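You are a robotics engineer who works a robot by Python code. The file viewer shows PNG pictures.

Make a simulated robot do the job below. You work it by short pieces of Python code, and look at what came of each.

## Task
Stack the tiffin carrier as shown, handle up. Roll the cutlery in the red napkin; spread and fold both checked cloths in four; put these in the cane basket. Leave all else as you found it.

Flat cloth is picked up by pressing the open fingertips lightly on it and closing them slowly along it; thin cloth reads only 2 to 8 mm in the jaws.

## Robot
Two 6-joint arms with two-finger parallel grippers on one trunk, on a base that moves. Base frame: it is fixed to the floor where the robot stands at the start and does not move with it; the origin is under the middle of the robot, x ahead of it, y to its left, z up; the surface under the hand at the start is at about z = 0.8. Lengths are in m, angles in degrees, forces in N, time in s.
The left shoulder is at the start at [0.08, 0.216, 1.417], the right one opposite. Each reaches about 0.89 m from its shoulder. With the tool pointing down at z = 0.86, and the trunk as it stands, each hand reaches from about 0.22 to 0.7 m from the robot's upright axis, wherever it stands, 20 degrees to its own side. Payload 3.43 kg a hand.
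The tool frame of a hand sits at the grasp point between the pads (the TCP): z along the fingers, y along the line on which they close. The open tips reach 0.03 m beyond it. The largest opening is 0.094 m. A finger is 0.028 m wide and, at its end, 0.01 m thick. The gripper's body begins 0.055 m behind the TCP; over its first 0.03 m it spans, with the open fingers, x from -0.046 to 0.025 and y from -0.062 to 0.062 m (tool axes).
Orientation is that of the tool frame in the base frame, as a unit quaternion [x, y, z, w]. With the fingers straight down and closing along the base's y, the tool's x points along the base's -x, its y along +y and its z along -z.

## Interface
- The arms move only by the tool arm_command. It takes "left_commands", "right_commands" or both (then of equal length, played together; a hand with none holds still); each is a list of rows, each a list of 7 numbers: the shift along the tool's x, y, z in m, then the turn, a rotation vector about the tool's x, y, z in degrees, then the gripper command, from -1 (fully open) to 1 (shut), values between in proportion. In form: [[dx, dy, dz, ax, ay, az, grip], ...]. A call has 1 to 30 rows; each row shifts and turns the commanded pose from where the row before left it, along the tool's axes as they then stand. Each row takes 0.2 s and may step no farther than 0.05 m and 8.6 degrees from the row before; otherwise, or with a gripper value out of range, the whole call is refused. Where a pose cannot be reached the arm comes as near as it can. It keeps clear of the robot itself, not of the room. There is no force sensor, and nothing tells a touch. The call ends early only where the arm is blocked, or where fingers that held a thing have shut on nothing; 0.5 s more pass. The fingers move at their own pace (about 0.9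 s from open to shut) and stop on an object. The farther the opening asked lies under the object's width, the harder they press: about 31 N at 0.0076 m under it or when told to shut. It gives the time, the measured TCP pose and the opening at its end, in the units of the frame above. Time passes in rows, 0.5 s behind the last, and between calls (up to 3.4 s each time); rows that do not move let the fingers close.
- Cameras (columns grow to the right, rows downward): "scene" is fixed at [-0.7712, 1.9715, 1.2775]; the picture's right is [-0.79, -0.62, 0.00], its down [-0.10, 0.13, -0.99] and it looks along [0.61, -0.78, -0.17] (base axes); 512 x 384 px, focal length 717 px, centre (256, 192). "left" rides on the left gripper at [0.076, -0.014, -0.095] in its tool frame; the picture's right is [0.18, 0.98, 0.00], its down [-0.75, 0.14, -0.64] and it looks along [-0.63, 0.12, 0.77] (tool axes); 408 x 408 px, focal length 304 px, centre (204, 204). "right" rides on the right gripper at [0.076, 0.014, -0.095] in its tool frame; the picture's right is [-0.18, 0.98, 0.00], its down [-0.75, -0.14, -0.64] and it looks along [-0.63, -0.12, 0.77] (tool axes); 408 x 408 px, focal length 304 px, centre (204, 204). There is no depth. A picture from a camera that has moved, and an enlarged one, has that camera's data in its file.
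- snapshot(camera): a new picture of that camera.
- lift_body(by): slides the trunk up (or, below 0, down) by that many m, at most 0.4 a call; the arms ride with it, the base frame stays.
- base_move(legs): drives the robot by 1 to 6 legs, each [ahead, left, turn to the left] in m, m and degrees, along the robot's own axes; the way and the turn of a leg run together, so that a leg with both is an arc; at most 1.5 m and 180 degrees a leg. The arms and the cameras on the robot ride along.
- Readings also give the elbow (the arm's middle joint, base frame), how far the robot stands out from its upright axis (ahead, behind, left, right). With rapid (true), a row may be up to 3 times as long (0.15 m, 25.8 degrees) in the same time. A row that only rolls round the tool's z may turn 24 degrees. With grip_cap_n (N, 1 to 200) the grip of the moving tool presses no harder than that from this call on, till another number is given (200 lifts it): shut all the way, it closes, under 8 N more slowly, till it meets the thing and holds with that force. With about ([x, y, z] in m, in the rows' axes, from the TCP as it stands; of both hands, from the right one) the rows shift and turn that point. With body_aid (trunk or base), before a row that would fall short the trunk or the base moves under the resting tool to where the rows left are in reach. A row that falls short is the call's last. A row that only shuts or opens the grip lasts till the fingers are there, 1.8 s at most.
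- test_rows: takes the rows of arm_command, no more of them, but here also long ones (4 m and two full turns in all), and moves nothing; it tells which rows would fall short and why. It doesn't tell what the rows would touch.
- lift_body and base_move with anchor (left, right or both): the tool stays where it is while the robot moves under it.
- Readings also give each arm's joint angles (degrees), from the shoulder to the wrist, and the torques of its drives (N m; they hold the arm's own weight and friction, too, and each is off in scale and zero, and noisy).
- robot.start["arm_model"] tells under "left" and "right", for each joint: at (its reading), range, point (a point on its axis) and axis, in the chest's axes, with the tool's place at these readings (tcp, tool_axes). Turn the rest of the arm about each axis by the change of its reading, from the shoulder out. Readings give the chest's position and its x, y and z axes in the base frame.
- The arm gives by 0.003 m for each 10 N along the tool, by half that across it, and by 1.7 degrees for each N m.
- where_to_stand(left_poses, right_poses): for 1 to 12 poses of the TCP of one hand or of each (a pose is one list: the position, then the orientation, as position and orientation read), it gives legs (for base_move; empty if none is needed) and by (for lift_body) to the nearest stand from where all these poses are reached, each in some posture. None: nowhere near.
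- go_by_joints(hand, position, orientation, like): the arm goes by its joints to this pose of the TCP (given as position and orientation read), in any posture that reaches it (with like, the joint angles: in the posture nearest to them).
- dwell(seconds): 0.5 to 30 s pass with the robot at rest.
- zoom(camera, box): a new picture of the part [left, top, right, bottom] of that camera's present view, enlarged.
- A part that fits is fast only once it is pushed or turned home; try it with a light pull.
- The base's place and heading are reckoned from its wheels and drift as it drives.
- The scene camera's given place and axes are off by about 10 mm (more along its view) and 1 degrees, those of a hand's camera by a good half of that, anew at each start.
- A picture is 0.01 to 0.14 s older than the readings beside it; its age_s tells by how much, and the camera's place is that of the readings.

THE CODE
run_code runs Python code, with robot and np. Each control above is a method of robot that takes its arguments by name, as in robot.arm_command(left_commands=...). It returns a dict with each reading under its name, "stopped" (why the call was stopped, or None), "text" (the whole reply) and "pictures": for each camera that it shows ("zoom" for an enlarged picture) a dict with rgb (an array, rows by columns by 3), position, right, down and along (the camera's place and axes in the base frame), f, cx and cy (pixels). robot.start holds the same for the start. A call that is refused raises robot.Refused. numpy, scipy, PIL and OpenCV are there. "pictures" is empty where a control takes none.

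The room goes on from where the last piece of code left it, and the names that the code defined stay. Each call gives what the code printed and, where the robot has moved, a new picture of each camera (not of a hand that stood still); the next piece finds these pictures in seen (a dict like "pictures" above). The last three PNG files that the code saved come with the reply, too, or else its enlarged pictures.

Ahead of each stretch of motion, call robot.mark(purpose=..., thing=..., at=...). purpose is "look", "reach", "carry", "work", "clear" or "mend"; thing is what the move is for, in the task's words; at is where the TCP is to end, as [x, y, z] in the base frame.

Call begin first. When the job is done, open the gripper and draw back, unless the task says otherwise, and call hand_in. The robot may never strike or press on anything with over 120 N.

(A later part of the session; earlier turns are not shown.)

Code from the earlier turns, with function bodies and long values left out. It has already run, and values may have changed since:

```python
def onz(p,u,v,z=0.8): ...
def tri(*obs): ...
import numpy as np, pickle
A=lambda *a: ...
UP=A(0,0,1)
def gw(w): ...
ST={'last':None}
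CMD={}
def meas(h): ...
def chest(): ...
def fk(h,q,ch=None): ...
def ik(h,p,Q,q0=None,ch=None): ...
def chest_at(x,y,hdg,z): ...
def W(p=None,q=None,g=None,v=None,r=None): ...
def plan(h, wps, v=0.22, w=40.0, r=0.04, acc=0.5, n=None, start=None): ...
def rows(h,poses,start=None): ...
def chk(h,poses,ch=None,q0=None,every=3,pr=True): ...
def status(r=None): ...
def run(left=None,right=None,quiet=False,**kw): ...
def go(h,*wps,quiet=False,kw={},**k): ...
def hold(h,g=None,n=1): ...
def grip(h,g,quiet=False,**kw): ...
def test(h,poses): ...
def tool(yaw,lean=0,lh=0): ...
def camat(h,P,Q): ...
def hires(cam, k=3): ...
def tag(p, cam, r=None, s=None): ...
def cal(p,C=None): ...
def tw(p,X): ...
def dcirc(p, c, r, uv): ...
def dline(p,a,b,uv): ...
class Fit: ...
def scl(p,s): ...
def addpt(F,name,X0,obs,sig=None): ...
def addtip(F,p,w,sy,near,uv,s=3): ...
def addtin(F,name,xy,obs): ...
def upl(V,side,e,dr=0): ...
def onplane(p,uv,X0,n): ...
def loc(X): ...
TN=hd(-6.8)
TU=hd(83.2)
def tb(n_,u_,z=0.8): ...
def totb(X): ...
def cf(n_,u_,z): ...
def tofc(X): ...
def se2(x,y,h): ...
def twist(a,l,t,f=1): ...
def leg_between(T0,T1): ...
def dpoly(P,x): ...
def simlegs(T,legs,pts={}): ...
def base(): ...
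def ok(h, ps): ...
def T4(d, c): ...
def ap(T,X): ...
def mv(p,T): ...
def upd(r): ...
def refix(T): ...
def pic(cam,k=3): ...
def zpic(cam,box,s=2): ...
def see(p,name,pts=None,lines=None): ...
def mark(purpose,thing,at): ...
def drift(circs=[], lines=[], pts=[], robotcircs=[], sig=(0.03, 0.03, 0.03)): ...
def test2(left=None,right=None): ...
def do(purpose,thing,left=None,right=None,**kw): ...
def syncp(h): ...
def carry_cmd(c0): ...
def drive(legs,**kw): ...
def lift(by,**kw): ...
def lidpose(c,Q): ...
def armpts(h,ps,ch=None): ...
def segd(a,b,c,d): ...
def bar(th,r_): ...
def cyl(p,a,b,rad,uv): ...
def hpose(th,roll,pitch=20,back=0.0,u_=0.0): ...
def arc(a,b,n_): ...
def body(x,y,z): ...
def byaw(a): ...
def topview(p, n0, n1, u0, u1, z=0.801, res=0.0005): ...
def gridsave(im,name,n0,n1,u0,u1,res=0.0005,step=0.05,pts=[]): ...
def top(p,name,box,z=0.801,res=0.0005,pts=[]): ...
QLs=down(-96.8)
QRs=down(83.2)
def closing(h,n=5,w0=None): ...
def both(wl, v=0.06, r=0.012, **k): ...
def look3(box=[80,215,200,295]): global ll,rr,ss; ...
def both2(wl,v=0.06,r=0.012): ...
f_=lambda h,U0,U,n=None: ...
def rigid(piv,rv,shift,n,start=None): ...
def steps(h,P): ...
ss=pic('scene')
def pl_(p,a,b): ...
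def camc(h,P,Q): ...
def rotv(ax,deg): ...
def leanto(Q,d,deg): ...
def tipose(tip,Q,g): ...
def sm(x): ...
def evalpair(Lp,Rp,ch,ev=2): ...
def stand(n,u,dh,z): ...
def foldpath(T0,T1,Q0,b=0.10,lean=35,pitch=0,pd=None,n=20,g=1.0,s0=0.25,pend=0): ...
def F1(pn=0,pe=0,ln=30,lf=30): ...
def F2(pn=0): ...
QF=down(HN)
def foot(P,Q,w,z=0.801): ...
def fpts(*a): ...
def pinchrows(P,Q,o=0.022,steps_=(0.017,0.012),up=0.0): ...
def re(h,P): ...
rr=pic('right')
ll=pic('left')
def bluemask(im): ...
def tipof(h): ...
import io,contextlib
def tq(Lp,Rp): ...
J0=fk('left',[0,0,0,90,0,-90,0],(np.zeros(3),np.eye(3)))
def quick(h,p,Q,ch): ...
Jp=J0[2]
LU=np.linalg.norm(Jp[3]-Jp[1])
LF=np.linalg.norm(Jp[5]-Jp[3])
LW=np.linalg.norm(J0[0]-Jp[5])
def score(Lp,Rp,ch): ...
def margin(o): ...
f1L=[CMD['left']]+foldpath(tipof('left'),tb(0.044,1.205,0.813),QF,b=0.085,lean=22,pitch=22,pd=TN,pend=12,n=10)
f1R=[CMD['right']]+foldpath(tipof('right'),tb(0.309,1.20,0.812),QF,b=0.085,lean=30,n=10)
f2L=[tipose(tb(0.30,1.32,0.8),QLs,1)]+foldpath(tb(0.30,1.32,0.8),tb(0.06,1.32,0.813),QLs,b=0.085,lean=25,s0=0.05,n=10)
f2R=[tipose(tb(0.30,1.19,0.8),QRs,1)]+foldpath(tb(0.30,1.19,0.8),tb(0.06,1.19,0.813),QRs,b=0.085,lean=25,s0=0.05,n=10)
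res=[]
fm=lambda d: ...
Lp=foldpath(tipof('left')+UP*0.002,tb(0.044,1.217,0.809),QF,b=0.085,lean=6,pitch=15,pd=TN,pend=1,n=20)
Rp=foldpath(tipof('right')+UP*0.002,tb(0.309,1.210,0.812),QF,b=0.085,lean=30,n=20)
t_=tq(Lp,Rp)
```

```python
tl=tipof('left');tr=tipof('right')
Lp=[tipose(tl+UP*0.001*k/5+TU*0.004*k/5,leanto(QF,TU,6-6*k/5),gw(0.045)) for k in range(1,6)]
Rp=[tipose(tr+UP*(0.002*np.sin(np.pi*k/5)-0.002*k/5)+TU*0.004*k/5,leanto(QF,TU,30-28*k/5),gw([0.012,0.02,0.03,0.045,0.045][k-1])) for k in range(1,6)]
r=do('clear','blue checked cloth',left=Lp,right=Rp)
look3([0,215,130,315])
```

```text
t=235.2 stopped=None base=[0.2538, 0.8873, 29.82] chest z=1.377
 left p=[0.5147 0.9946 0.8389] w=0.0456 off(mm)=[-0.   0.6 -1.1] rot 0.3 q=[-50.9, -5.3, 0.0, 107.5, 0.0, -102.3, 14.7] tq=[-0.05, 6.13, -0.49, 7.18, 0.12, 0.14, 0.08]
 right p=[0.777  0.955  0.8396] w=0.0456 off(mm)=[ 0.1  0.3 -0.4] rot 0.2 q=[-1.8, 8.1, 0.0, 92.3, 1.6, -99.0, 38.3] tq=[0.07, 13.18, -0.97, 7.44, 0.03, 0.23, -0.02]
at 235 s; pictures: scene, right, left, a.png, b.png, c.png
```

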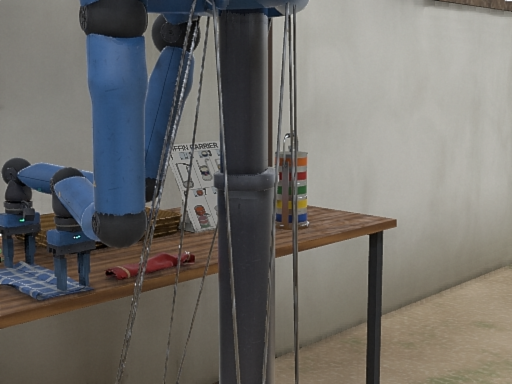

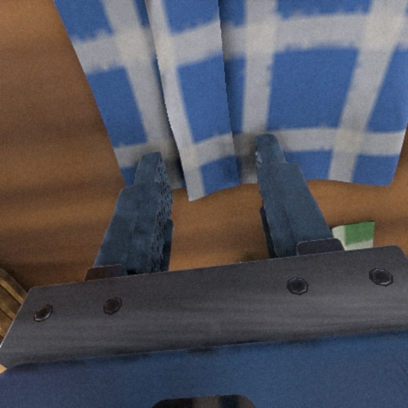

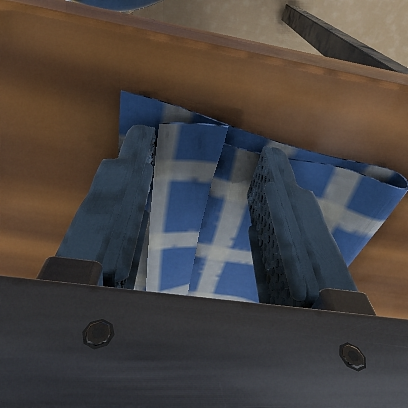

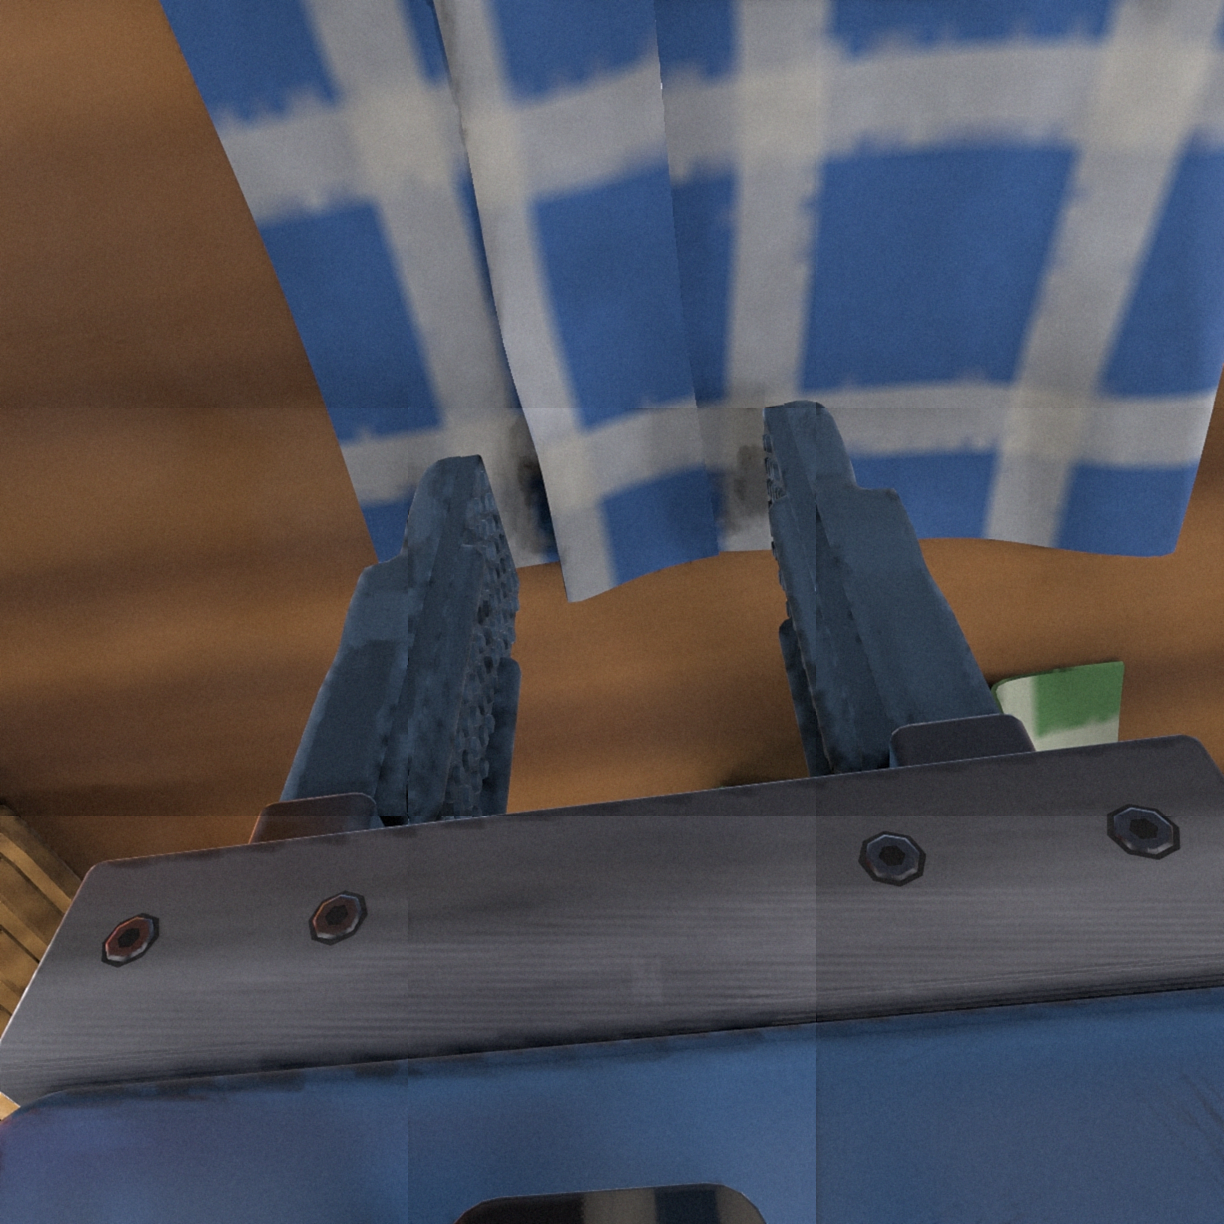

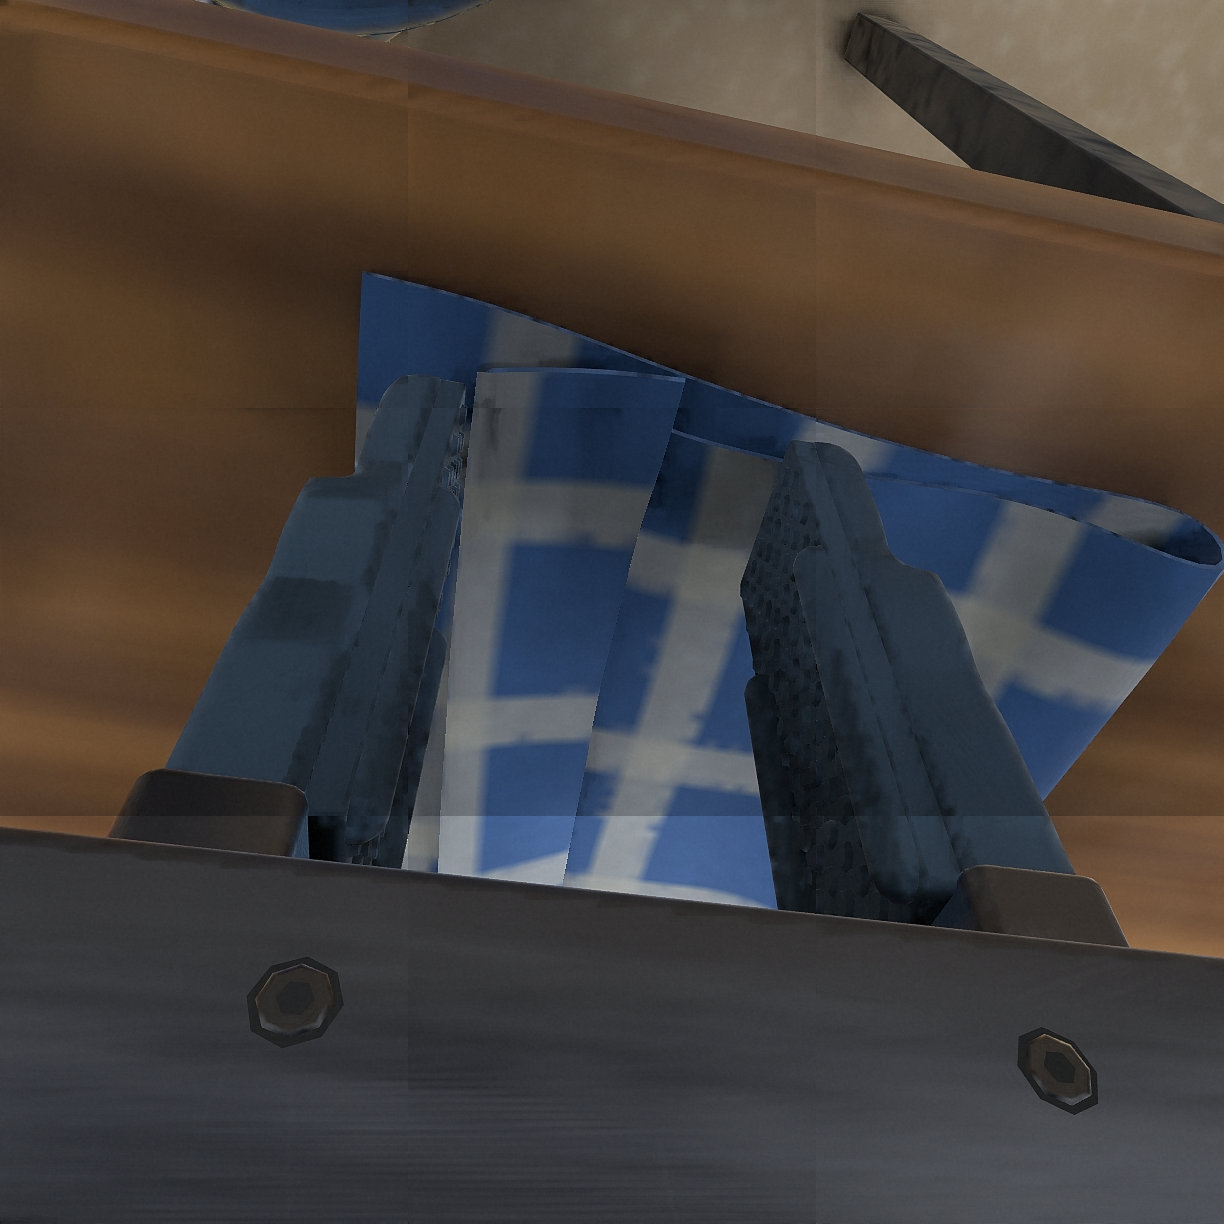

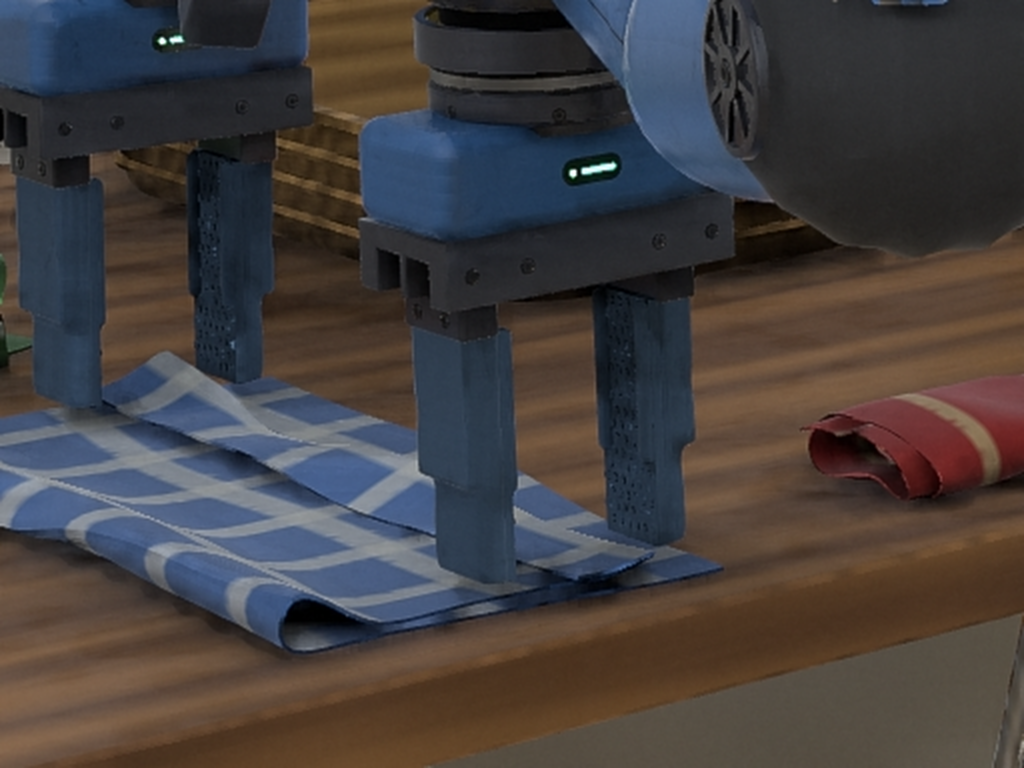

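```python
for nm,h,a,b in [('near hem',ll,(686,378),(578,578)),('near apex',ll,(476,372),(654,552)),('far hem',rr,(720,553),(102,398)),('far apex',rr,(570,601),(165,352)),('lower near',ll,(363,271),(722,570))]:
    X,e=tri((cal(h),*a),(cal(ss),*b)); print(nm,totb(X).round(4),np.round(e,4))
print('hem line near',[totb(onz(cal(ll),u,v,0.806)).round(4) for u,v in [(686,378),(655,490),(625,600),(590,740),(565,880)]])
print('hem line far',[totb(onz(cal(rr),u,v,0.806)).round(4) for u,v in [(720,553),(697,420),(675,220),(657,20)]])
print(totb(tipof('left')),totb(tipof('right')))
z1=zpic('scene',[50,270,100,300]); see(z1,'a.png')
z2=zpic('scene',[5,252,55,282]); see(z2,'b.png')
z3=zpic('left',[135,95,275,185]); see(z3,'c.png')
```

```text
near hem [0.0252 1.2294 0.8078] [0.0012 0.0012]
near apex [0.0294 1.2009 0.8089] [0.0017 0.0017]
far hem [0.3243 1.2277 0.8065] [0.0008 0.0008]
far apex [0.324  1.2021 0.8167] [0.002 0.002]
lower near [0.0207 1.1838 0.8019] [0.0014 0.0014]
hem line near [array([0.0251, 1.2287, 0.806 ]), array([0.044 , 1.2283, 0.806 ]), array([0.0662, 1.228 , 0.806 ]), array([0.1015, 1.2281, 0.806 ]), array([0.148 , 1.2304, 0.806 ])]
hem line far [array([0.3253, 1.2284, 0.806 ]), array([0.2975, 1.2273, 0.806 ]), array([0.2652, 1.2277, 0.806 ]), array([0.2405, 1.2286, 0.806 ])]
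[0.044 1.221 0.81 ] [0.309 1.214 0.81 ]
at 235 s; pictures: a.png, b.png, c.png
```

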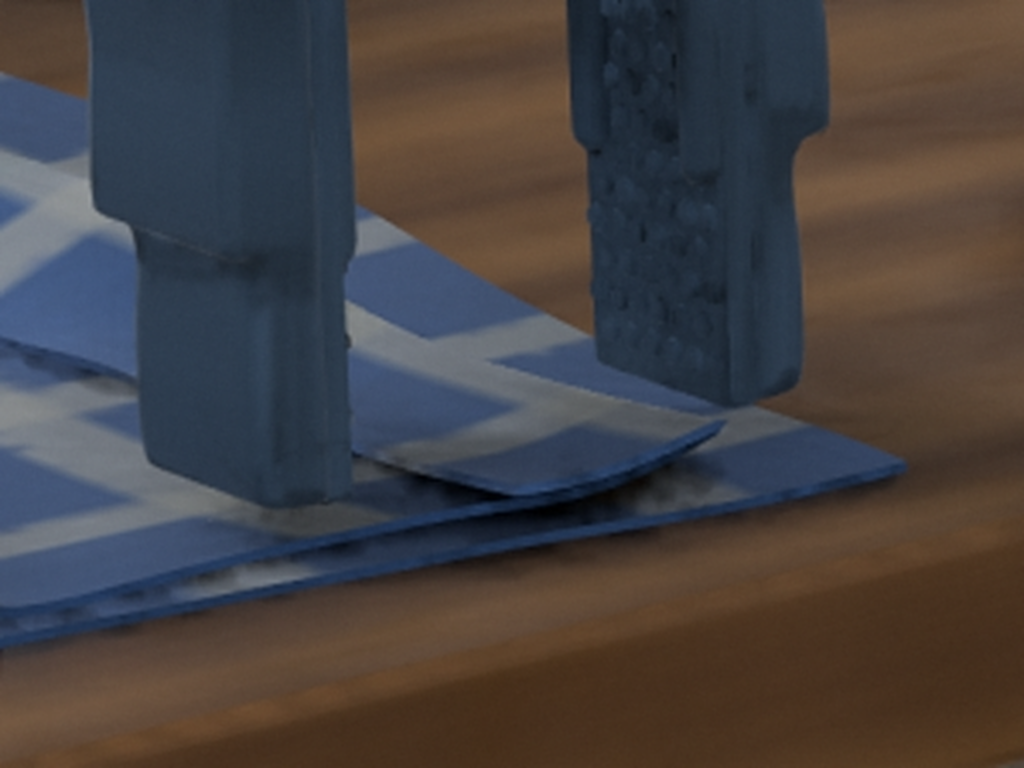

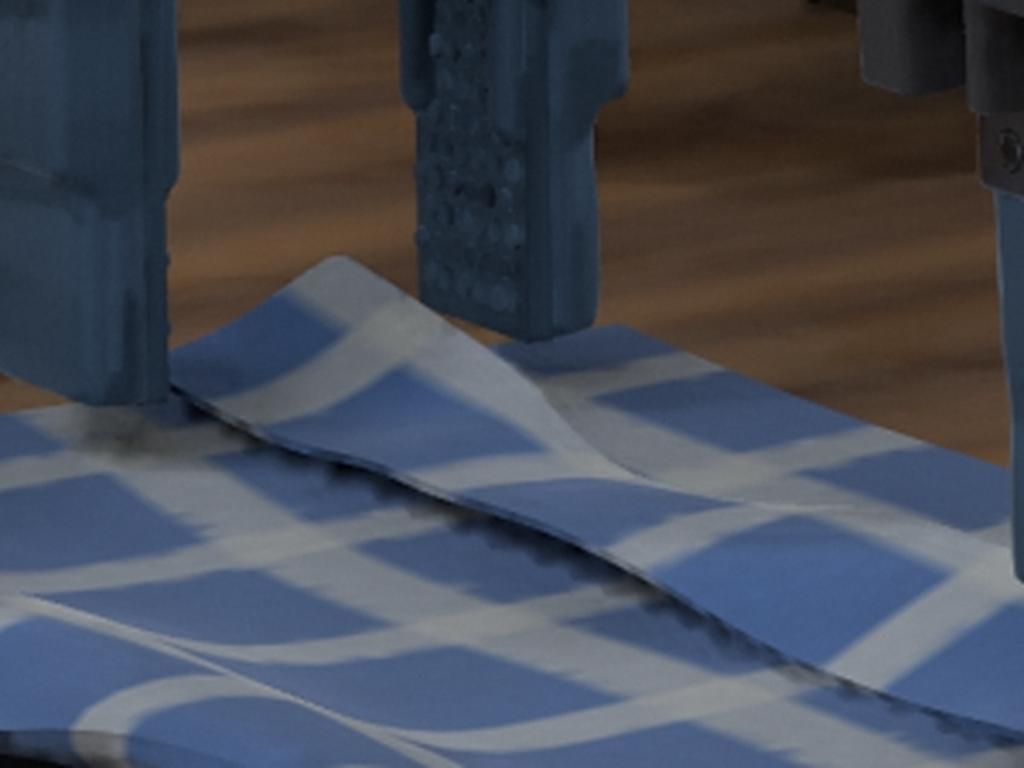

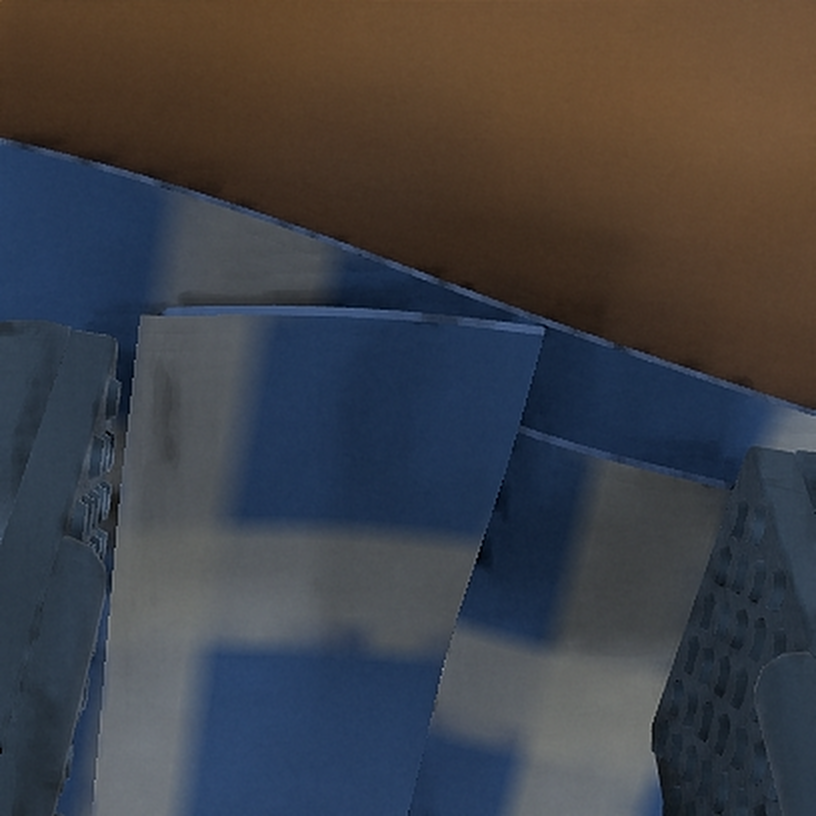

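```python
w_=0.045
def rearpose(n,uface,h,Q=QF,w=w_):
    "pose whose rear (left) pad tip edge is at uface, height h"
    y=Q.apply([0,1,0]); y=y*np.sign(y@TU)
    return tipose(tb(n,uface,0.8+h)-y*w/2,Q,gw(w))
prof=[(-0.011,0.006),(-0.007,0.0040),(-0.003,0.0038),(0.0,0.0038),(0.002,0.0045),(0.0035,0.007),(0.005,0.0100),(0.0075,0.0130),(0.011,0.0155)]
Lp=[rearpose(0.043,1.2285-a,b+0.0006,leanto(QF,-TU,min(4,k))) for k,(a,b) in enumerate(prof)]
Rp=[rearpose(0.308,1.2278-a,b+0.0003) for a,b in prof]
print(tq(Lp,Rp))
r=do('mend','blue checked cloth',left=Lp,right=Rp)
look3([0,235,110,315])
```

```text
(True, '')
t=237.4 stopped=None base=[0.2538, 0.8873, 29.82] chest z=1.377
 left p=[0.5104 0.9698 0.8466] w=0.0456 off(mm)=[-0.5 -0.7 -1. ] rot 0.1 q=[-52.7, -5.1, 0.0, 108.5, 3.9, -102.3, 17.4] tq=[0.13, 6.63, -0.08, 7.2, 0.28, 0.15, 0.07]
 right p=[0.7733 0.9368 0.8451] w=0.0456 off(mm)=[-0.4  0.5 -0.7] rot 0.2 q=[-0.7, 6.9, 0.0, 94.7, 0.0, -101.6, 36.9] tq=[0.54, 12.75, -0.07, 7.46, -0.07, 0.17, 0.0]
at 237 s; pictures: scene, right, left, a.png, b.png, c.png
```

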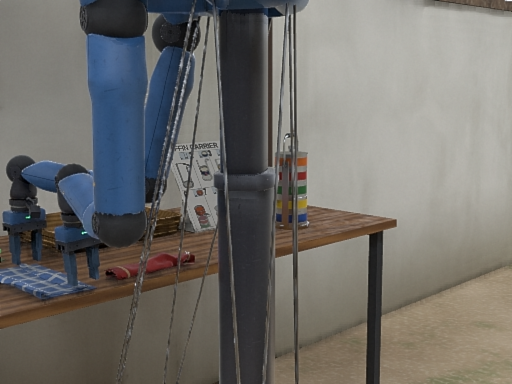

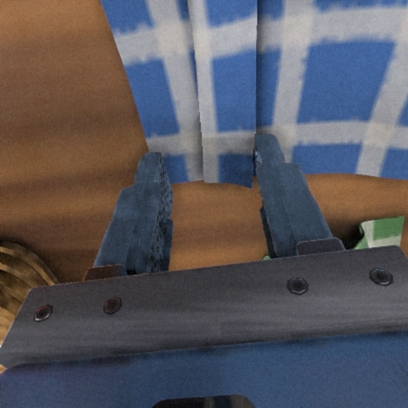

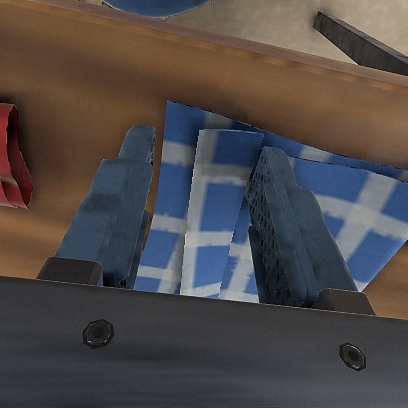

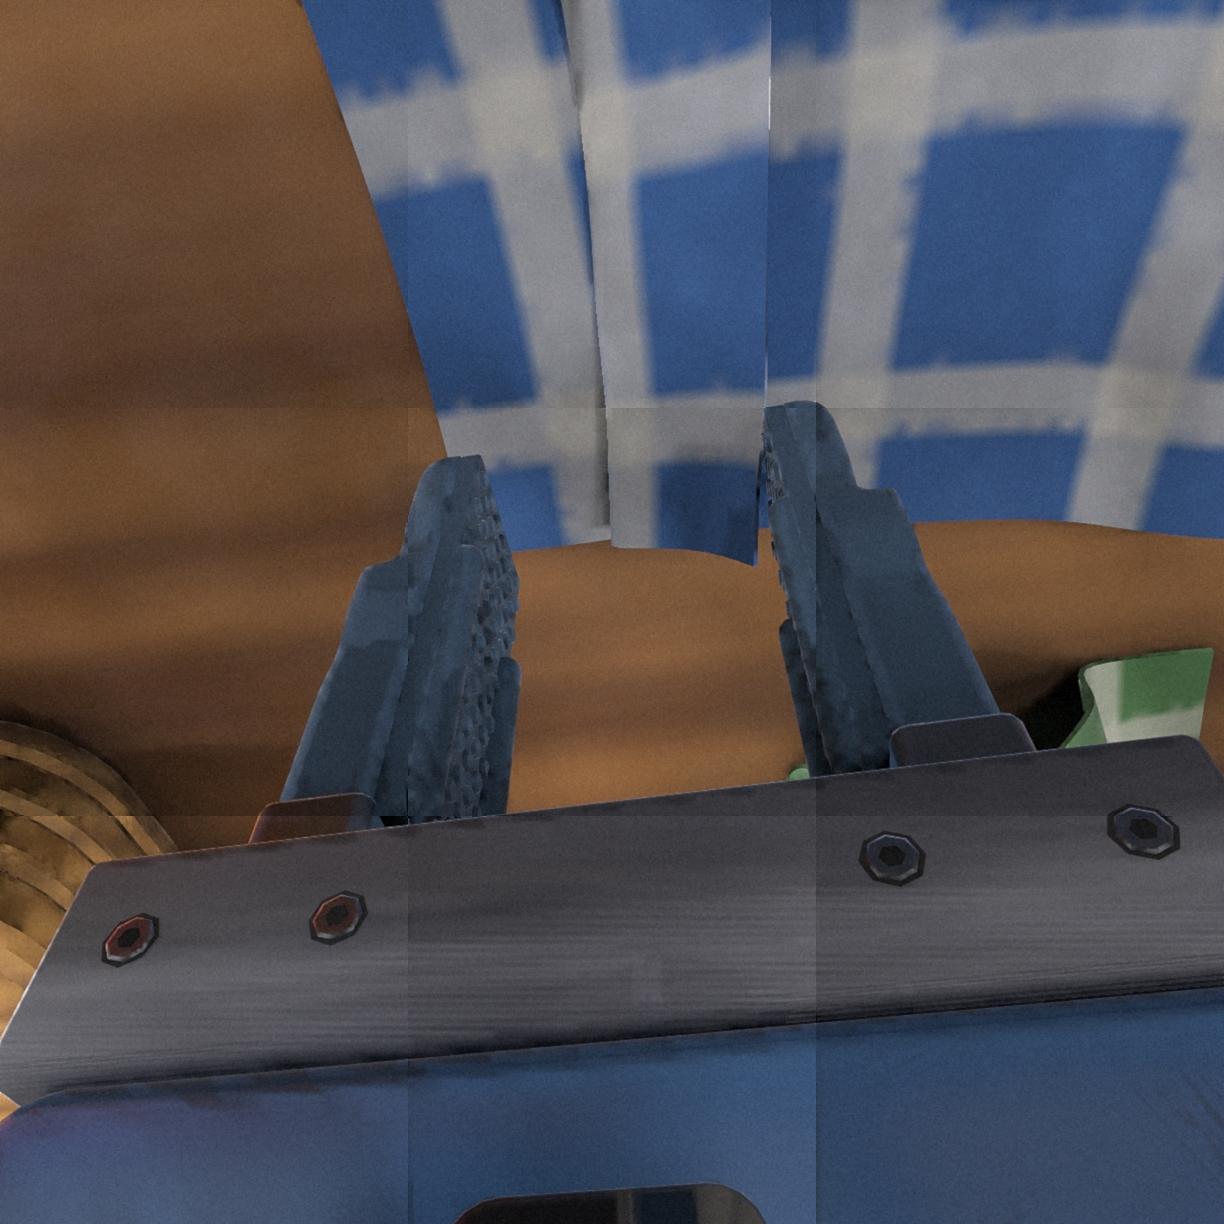

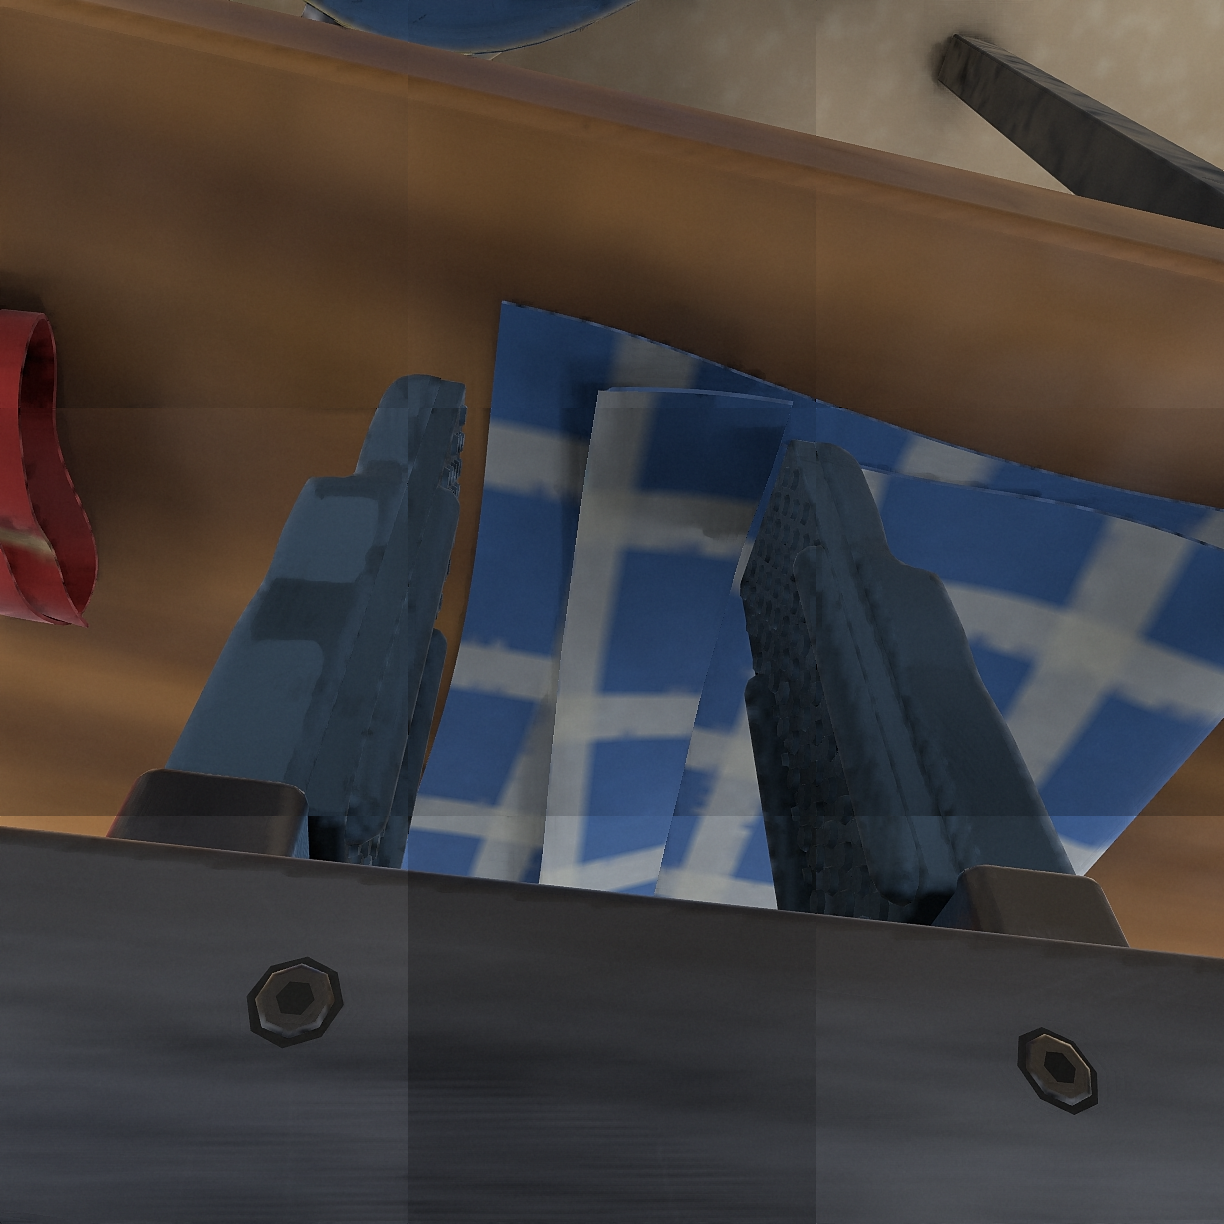

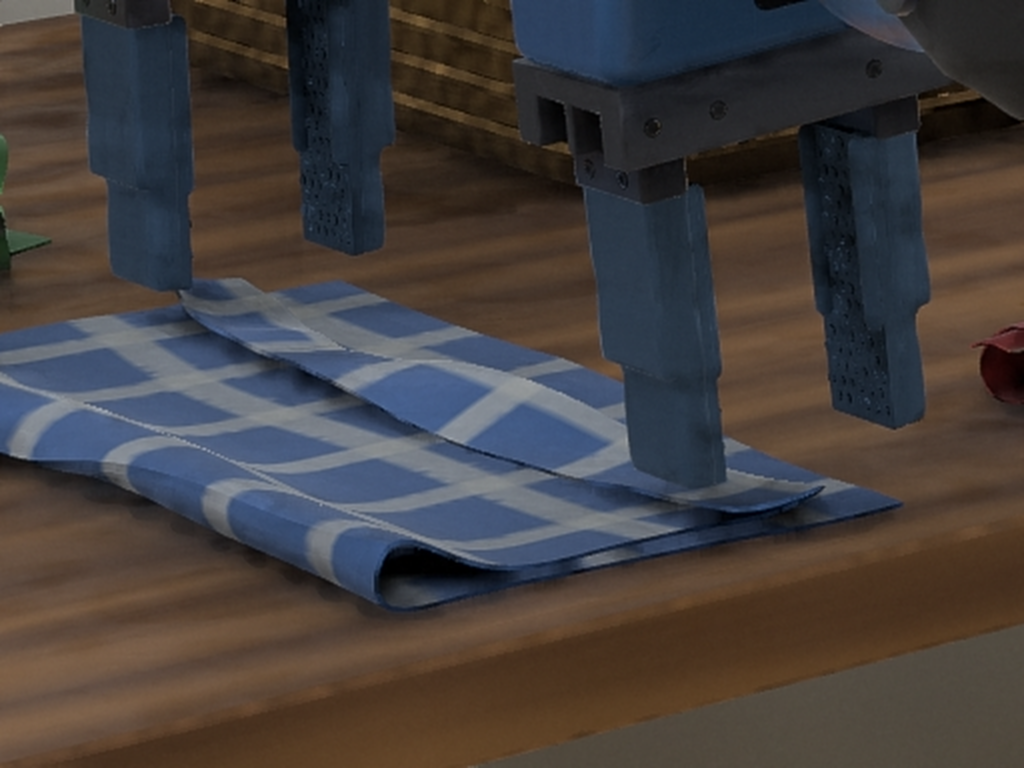

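```python
for nm,h,a,b in [('far hem',rr,(755,565),(178,291)),('far apex',rr,(611,546),(240,279)),('near hem',ll,(792,404),(748,513)),('near apex',ll,(598,391),(822,487)),('lower near',ll,(502,301),(902,504))]:
    X,e=tri((cal(h),*a),(cal(ss),*b)); print(nm,totb(X).round(4),np.round(e,4))
z1=zpic('scene',[10,255,50,279]); see(z1,'a.png')
z3=zpic('right',[190,110,290,210]); see(z3,'b.png')
```

```text
far hem [0.3272 1.2127 0.8086] [0.003 0.003]
far apex [0.3233 1.1906 0.807 ] [0.0026 0.0026]
near hem [0.0262 1.2176 0.8089] [0.0003 0.0003]
near apex [0.0325 1.1907 0.8079] [0.0019 0.0019]
lower near [0.0238 1.1741 0.8021] [0.0016 0.0016]
at 237 s; pictures: a.png, b.png
```

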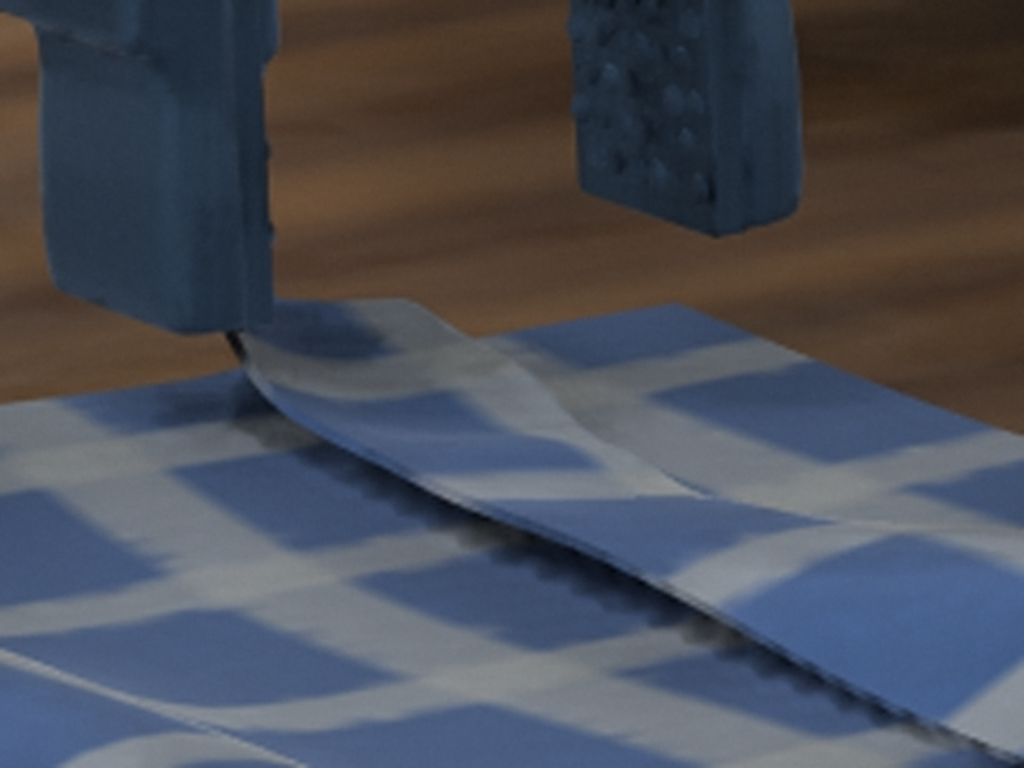

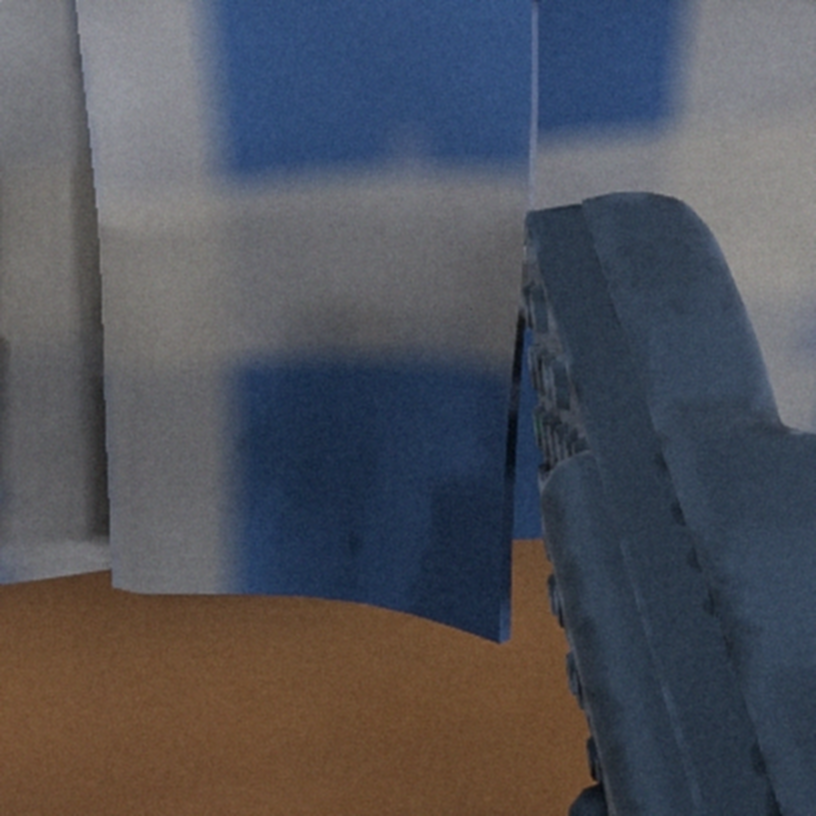

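```python
robot.mark(purpose='mend',thing='blue checked cloth',at=[float(x) for x in tb(0.31,1.31,0.83)])
r=lift(0.09)
syncp('left');syncp('right')
rr=pic('right');ll=pic('left')
top(ll,'a.png',(-0.02,0.36,1.10,1.42),0.806,0.0004)
top(rr,'b.png',(0.18,0.62,1.06,1.44),0.806,0.0004)
ss=zpic('scene',[0,235,110,315]);see(ss,'c.png')
print(CMD)
```

```text
t=239.1 stopped=None base=[0.2538, 0.8873, 29.82] chest z=1.468
 left p=[0.5106 0.9702 0.9358] w=0.0456 off(mm)=[-0.3 -0.3 -2.1] rot 0.3 q=[-52.7, -5.1, 0.0, 108.4, 3.9, -102.2, 17.4] tq=[0.1, 6.32, -0.15, 7.24, 0.25, 0.09, 0.08]
 right p=[0.7737 0.9368 0.935 ] w=0.0456 off(mm)=[-0.   0.5 -1.1] rot 0.2 q=[-0.7, 7.0, 0.0, 94.6, -0.1, -101.6, 36.9] tq=[0.0, 12.06, -0.9, 7.2, -0.09, 0.13, 0.01]
{'left': [array([0.5106, 0.9702, 0.9358]), Rotation.from_matrix(array([[-0.993 ,  0.1181, -0.0083],
                            [ 0.1184,  0.9905, -0.0693],
                            [ 0.    , -0.0698, -0.9976]])), 0.042553191489361764], 'right': [array([0.7737, 0.9368, 0.935 ]), Rotation.from_matrix(array([[-0.993 ,  0.1184,  0.    ],
                            [ 0.1184,  0.993 ,  0.    ],
                            [ 0.    ,  0.    , -1.    ]])), 0.042553191489361764]}
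at 239 s; pictures: scene, right, left, a.png, b.png, c.png
```

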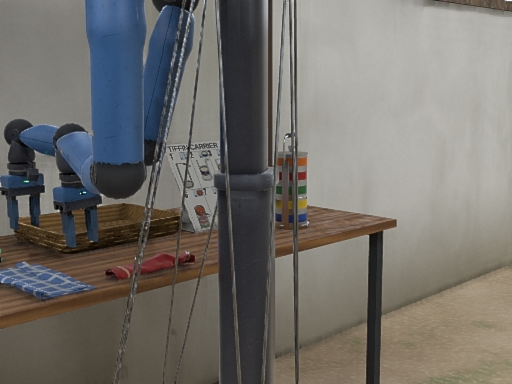

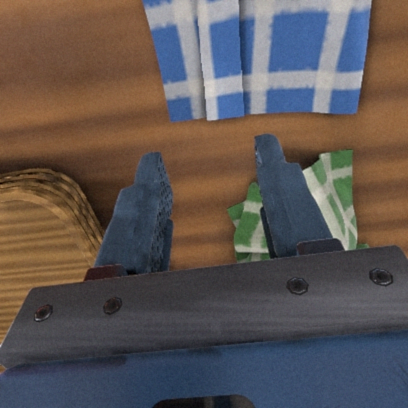

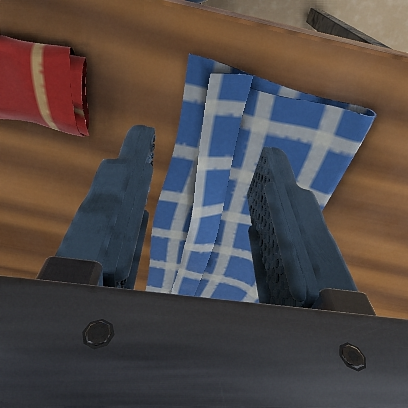

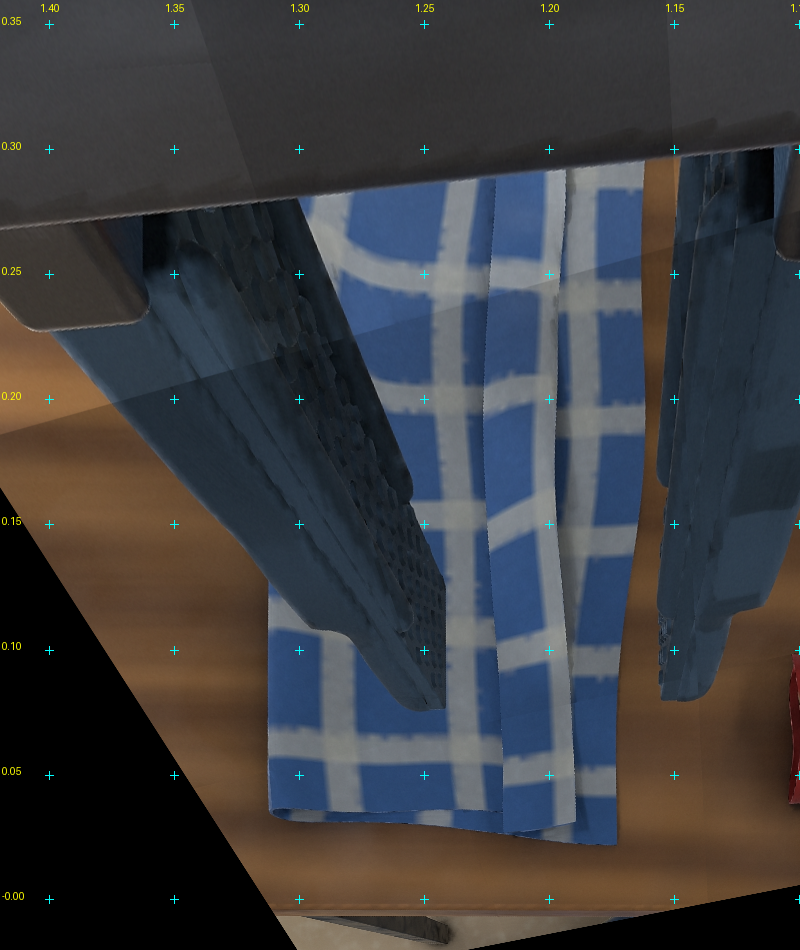

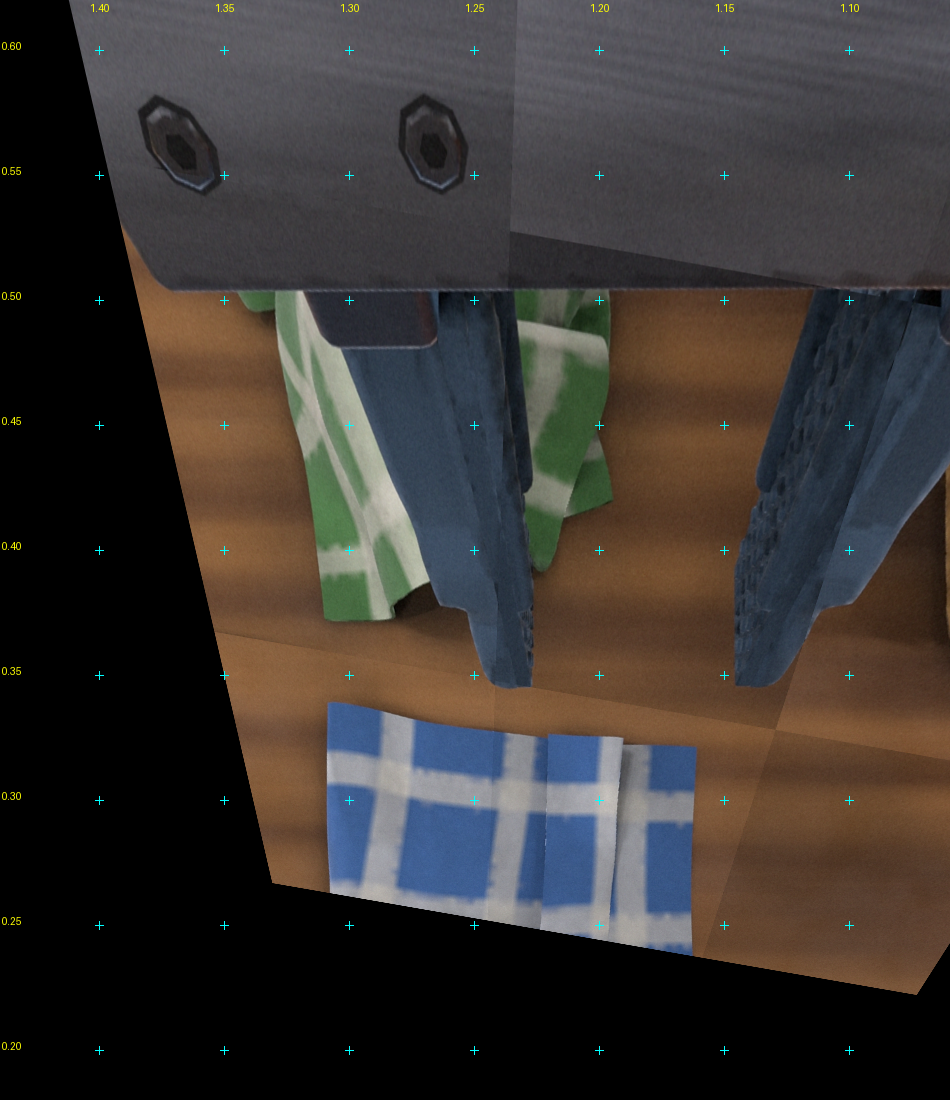

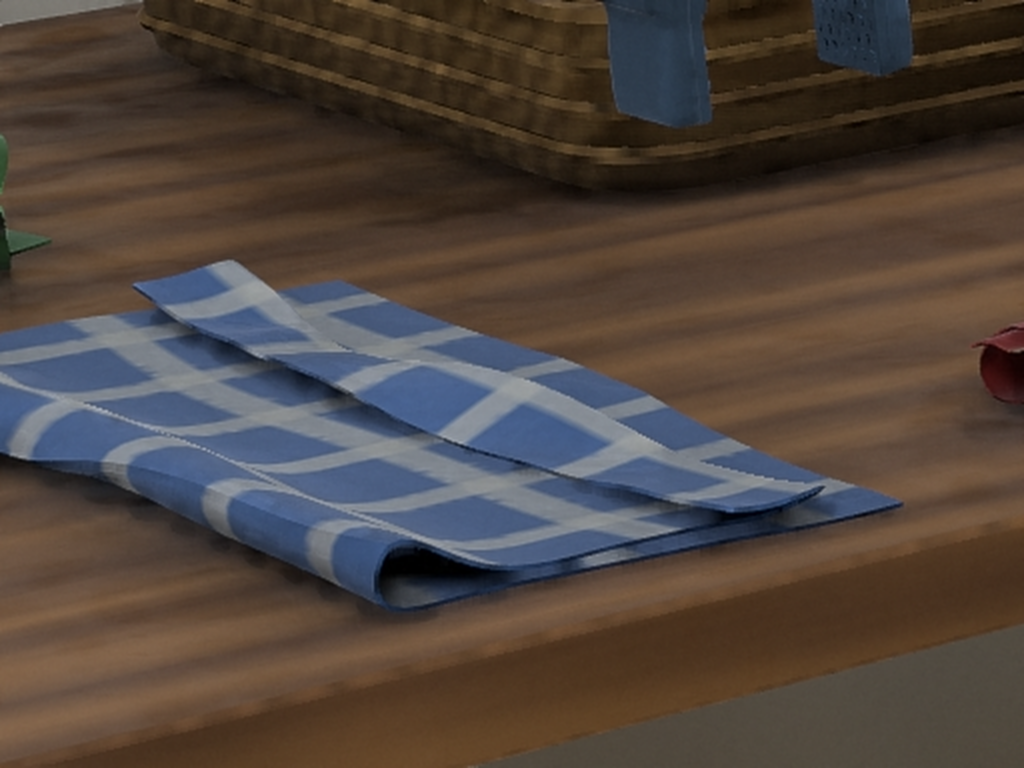

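```python
o_=0.046
PN=tb(0.052,1.279,0.8314); PF=tb(0.312,1.277,0.8314)
Lp=plan('left',[W(PN+UP*0.04,QF,g=gw(o_)),W(PN+UP*0.012),W(PN,v=0.04)],v=0.15,r=0.015)
Rp=plan('right',[W(PF+UP*0.04,QF,g=gw(o_)),W(PF+UP*0.012),W(PF,v=0.04)],v=0.15,r=0.015,n=len(Lp))
print(len(Lp),[round(x[0][2],4) for x in Lp])
r=do('mend','blue checked cloth',left=Lp,right=Rp)
r=do('mend','blue checked cloth',left=hold('left',1.0,2),right=hold('right',1.0,2),grip_cap_n=7)
look3([0,235,110,315])
```

```text
8 [np.float64(0.9295), np.float64(0.9147), np.float64(0.8985), np.float64(0.8824), np.float64(0.8628), np.float64(0.8451), np.float64(0.8378), np.float64(0.8314)]
t=241.1 stopped=None base=[0.2537, 0.8873, 29.82] chest z=1.468
 left p=[0.529  1.0513 0.8331] w=0.0456 off(mm)=[-0.5  0.6  1.7] rot 0.2 q=[-40.3, -4.8, 0.0, 89.7, 0.1, -84.9, 4.1] tq=[-0.21, 5.2, -0.07, 6.78, -0.06, 0.18, 0.1]
 right p=[0.7873 1.0183 0.8325] w=0.0456 off(mm)=[-0.2  0.4  1.1] rot 0.2 q=[-8.7, 19.0, 0.0, 59.4, -0.1, -78.5, 45.0] tq=[-0.07, 13.66, -1.44, 6.43, -0.04, 0.36, -0.07]
t=245.4 stopped=None base=[0.2538, 0.8873, 29.82] chest z=1.468
 left p=[0.5288 1.0505 0.8333] w=0.0027 off(mm)=[-0.7 -0.2  1.9] rot 0.3 q=[-40.5, -4.9, 0.0, 89.8, -0.1, -84.8, 4.4] tq=[0.06, 6.01, -0.21, 6.63, 0.19, 0.11, 0.05]
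 right p=[0.7874 1.0184 0.8327] w=0.0031 off(mm)=[-0.1  0.5  1.3] rot 0.2 q=[-8.7, 19.2, 0.0, 59.3, -0.1, -78.6, 45.1] tq=[-0.53, 14.43, -0.76, 6.52, -0.07, 0.25, -0.09]
at 245 s; pictures: scene, right, left, a.png, b.png, c.png
```

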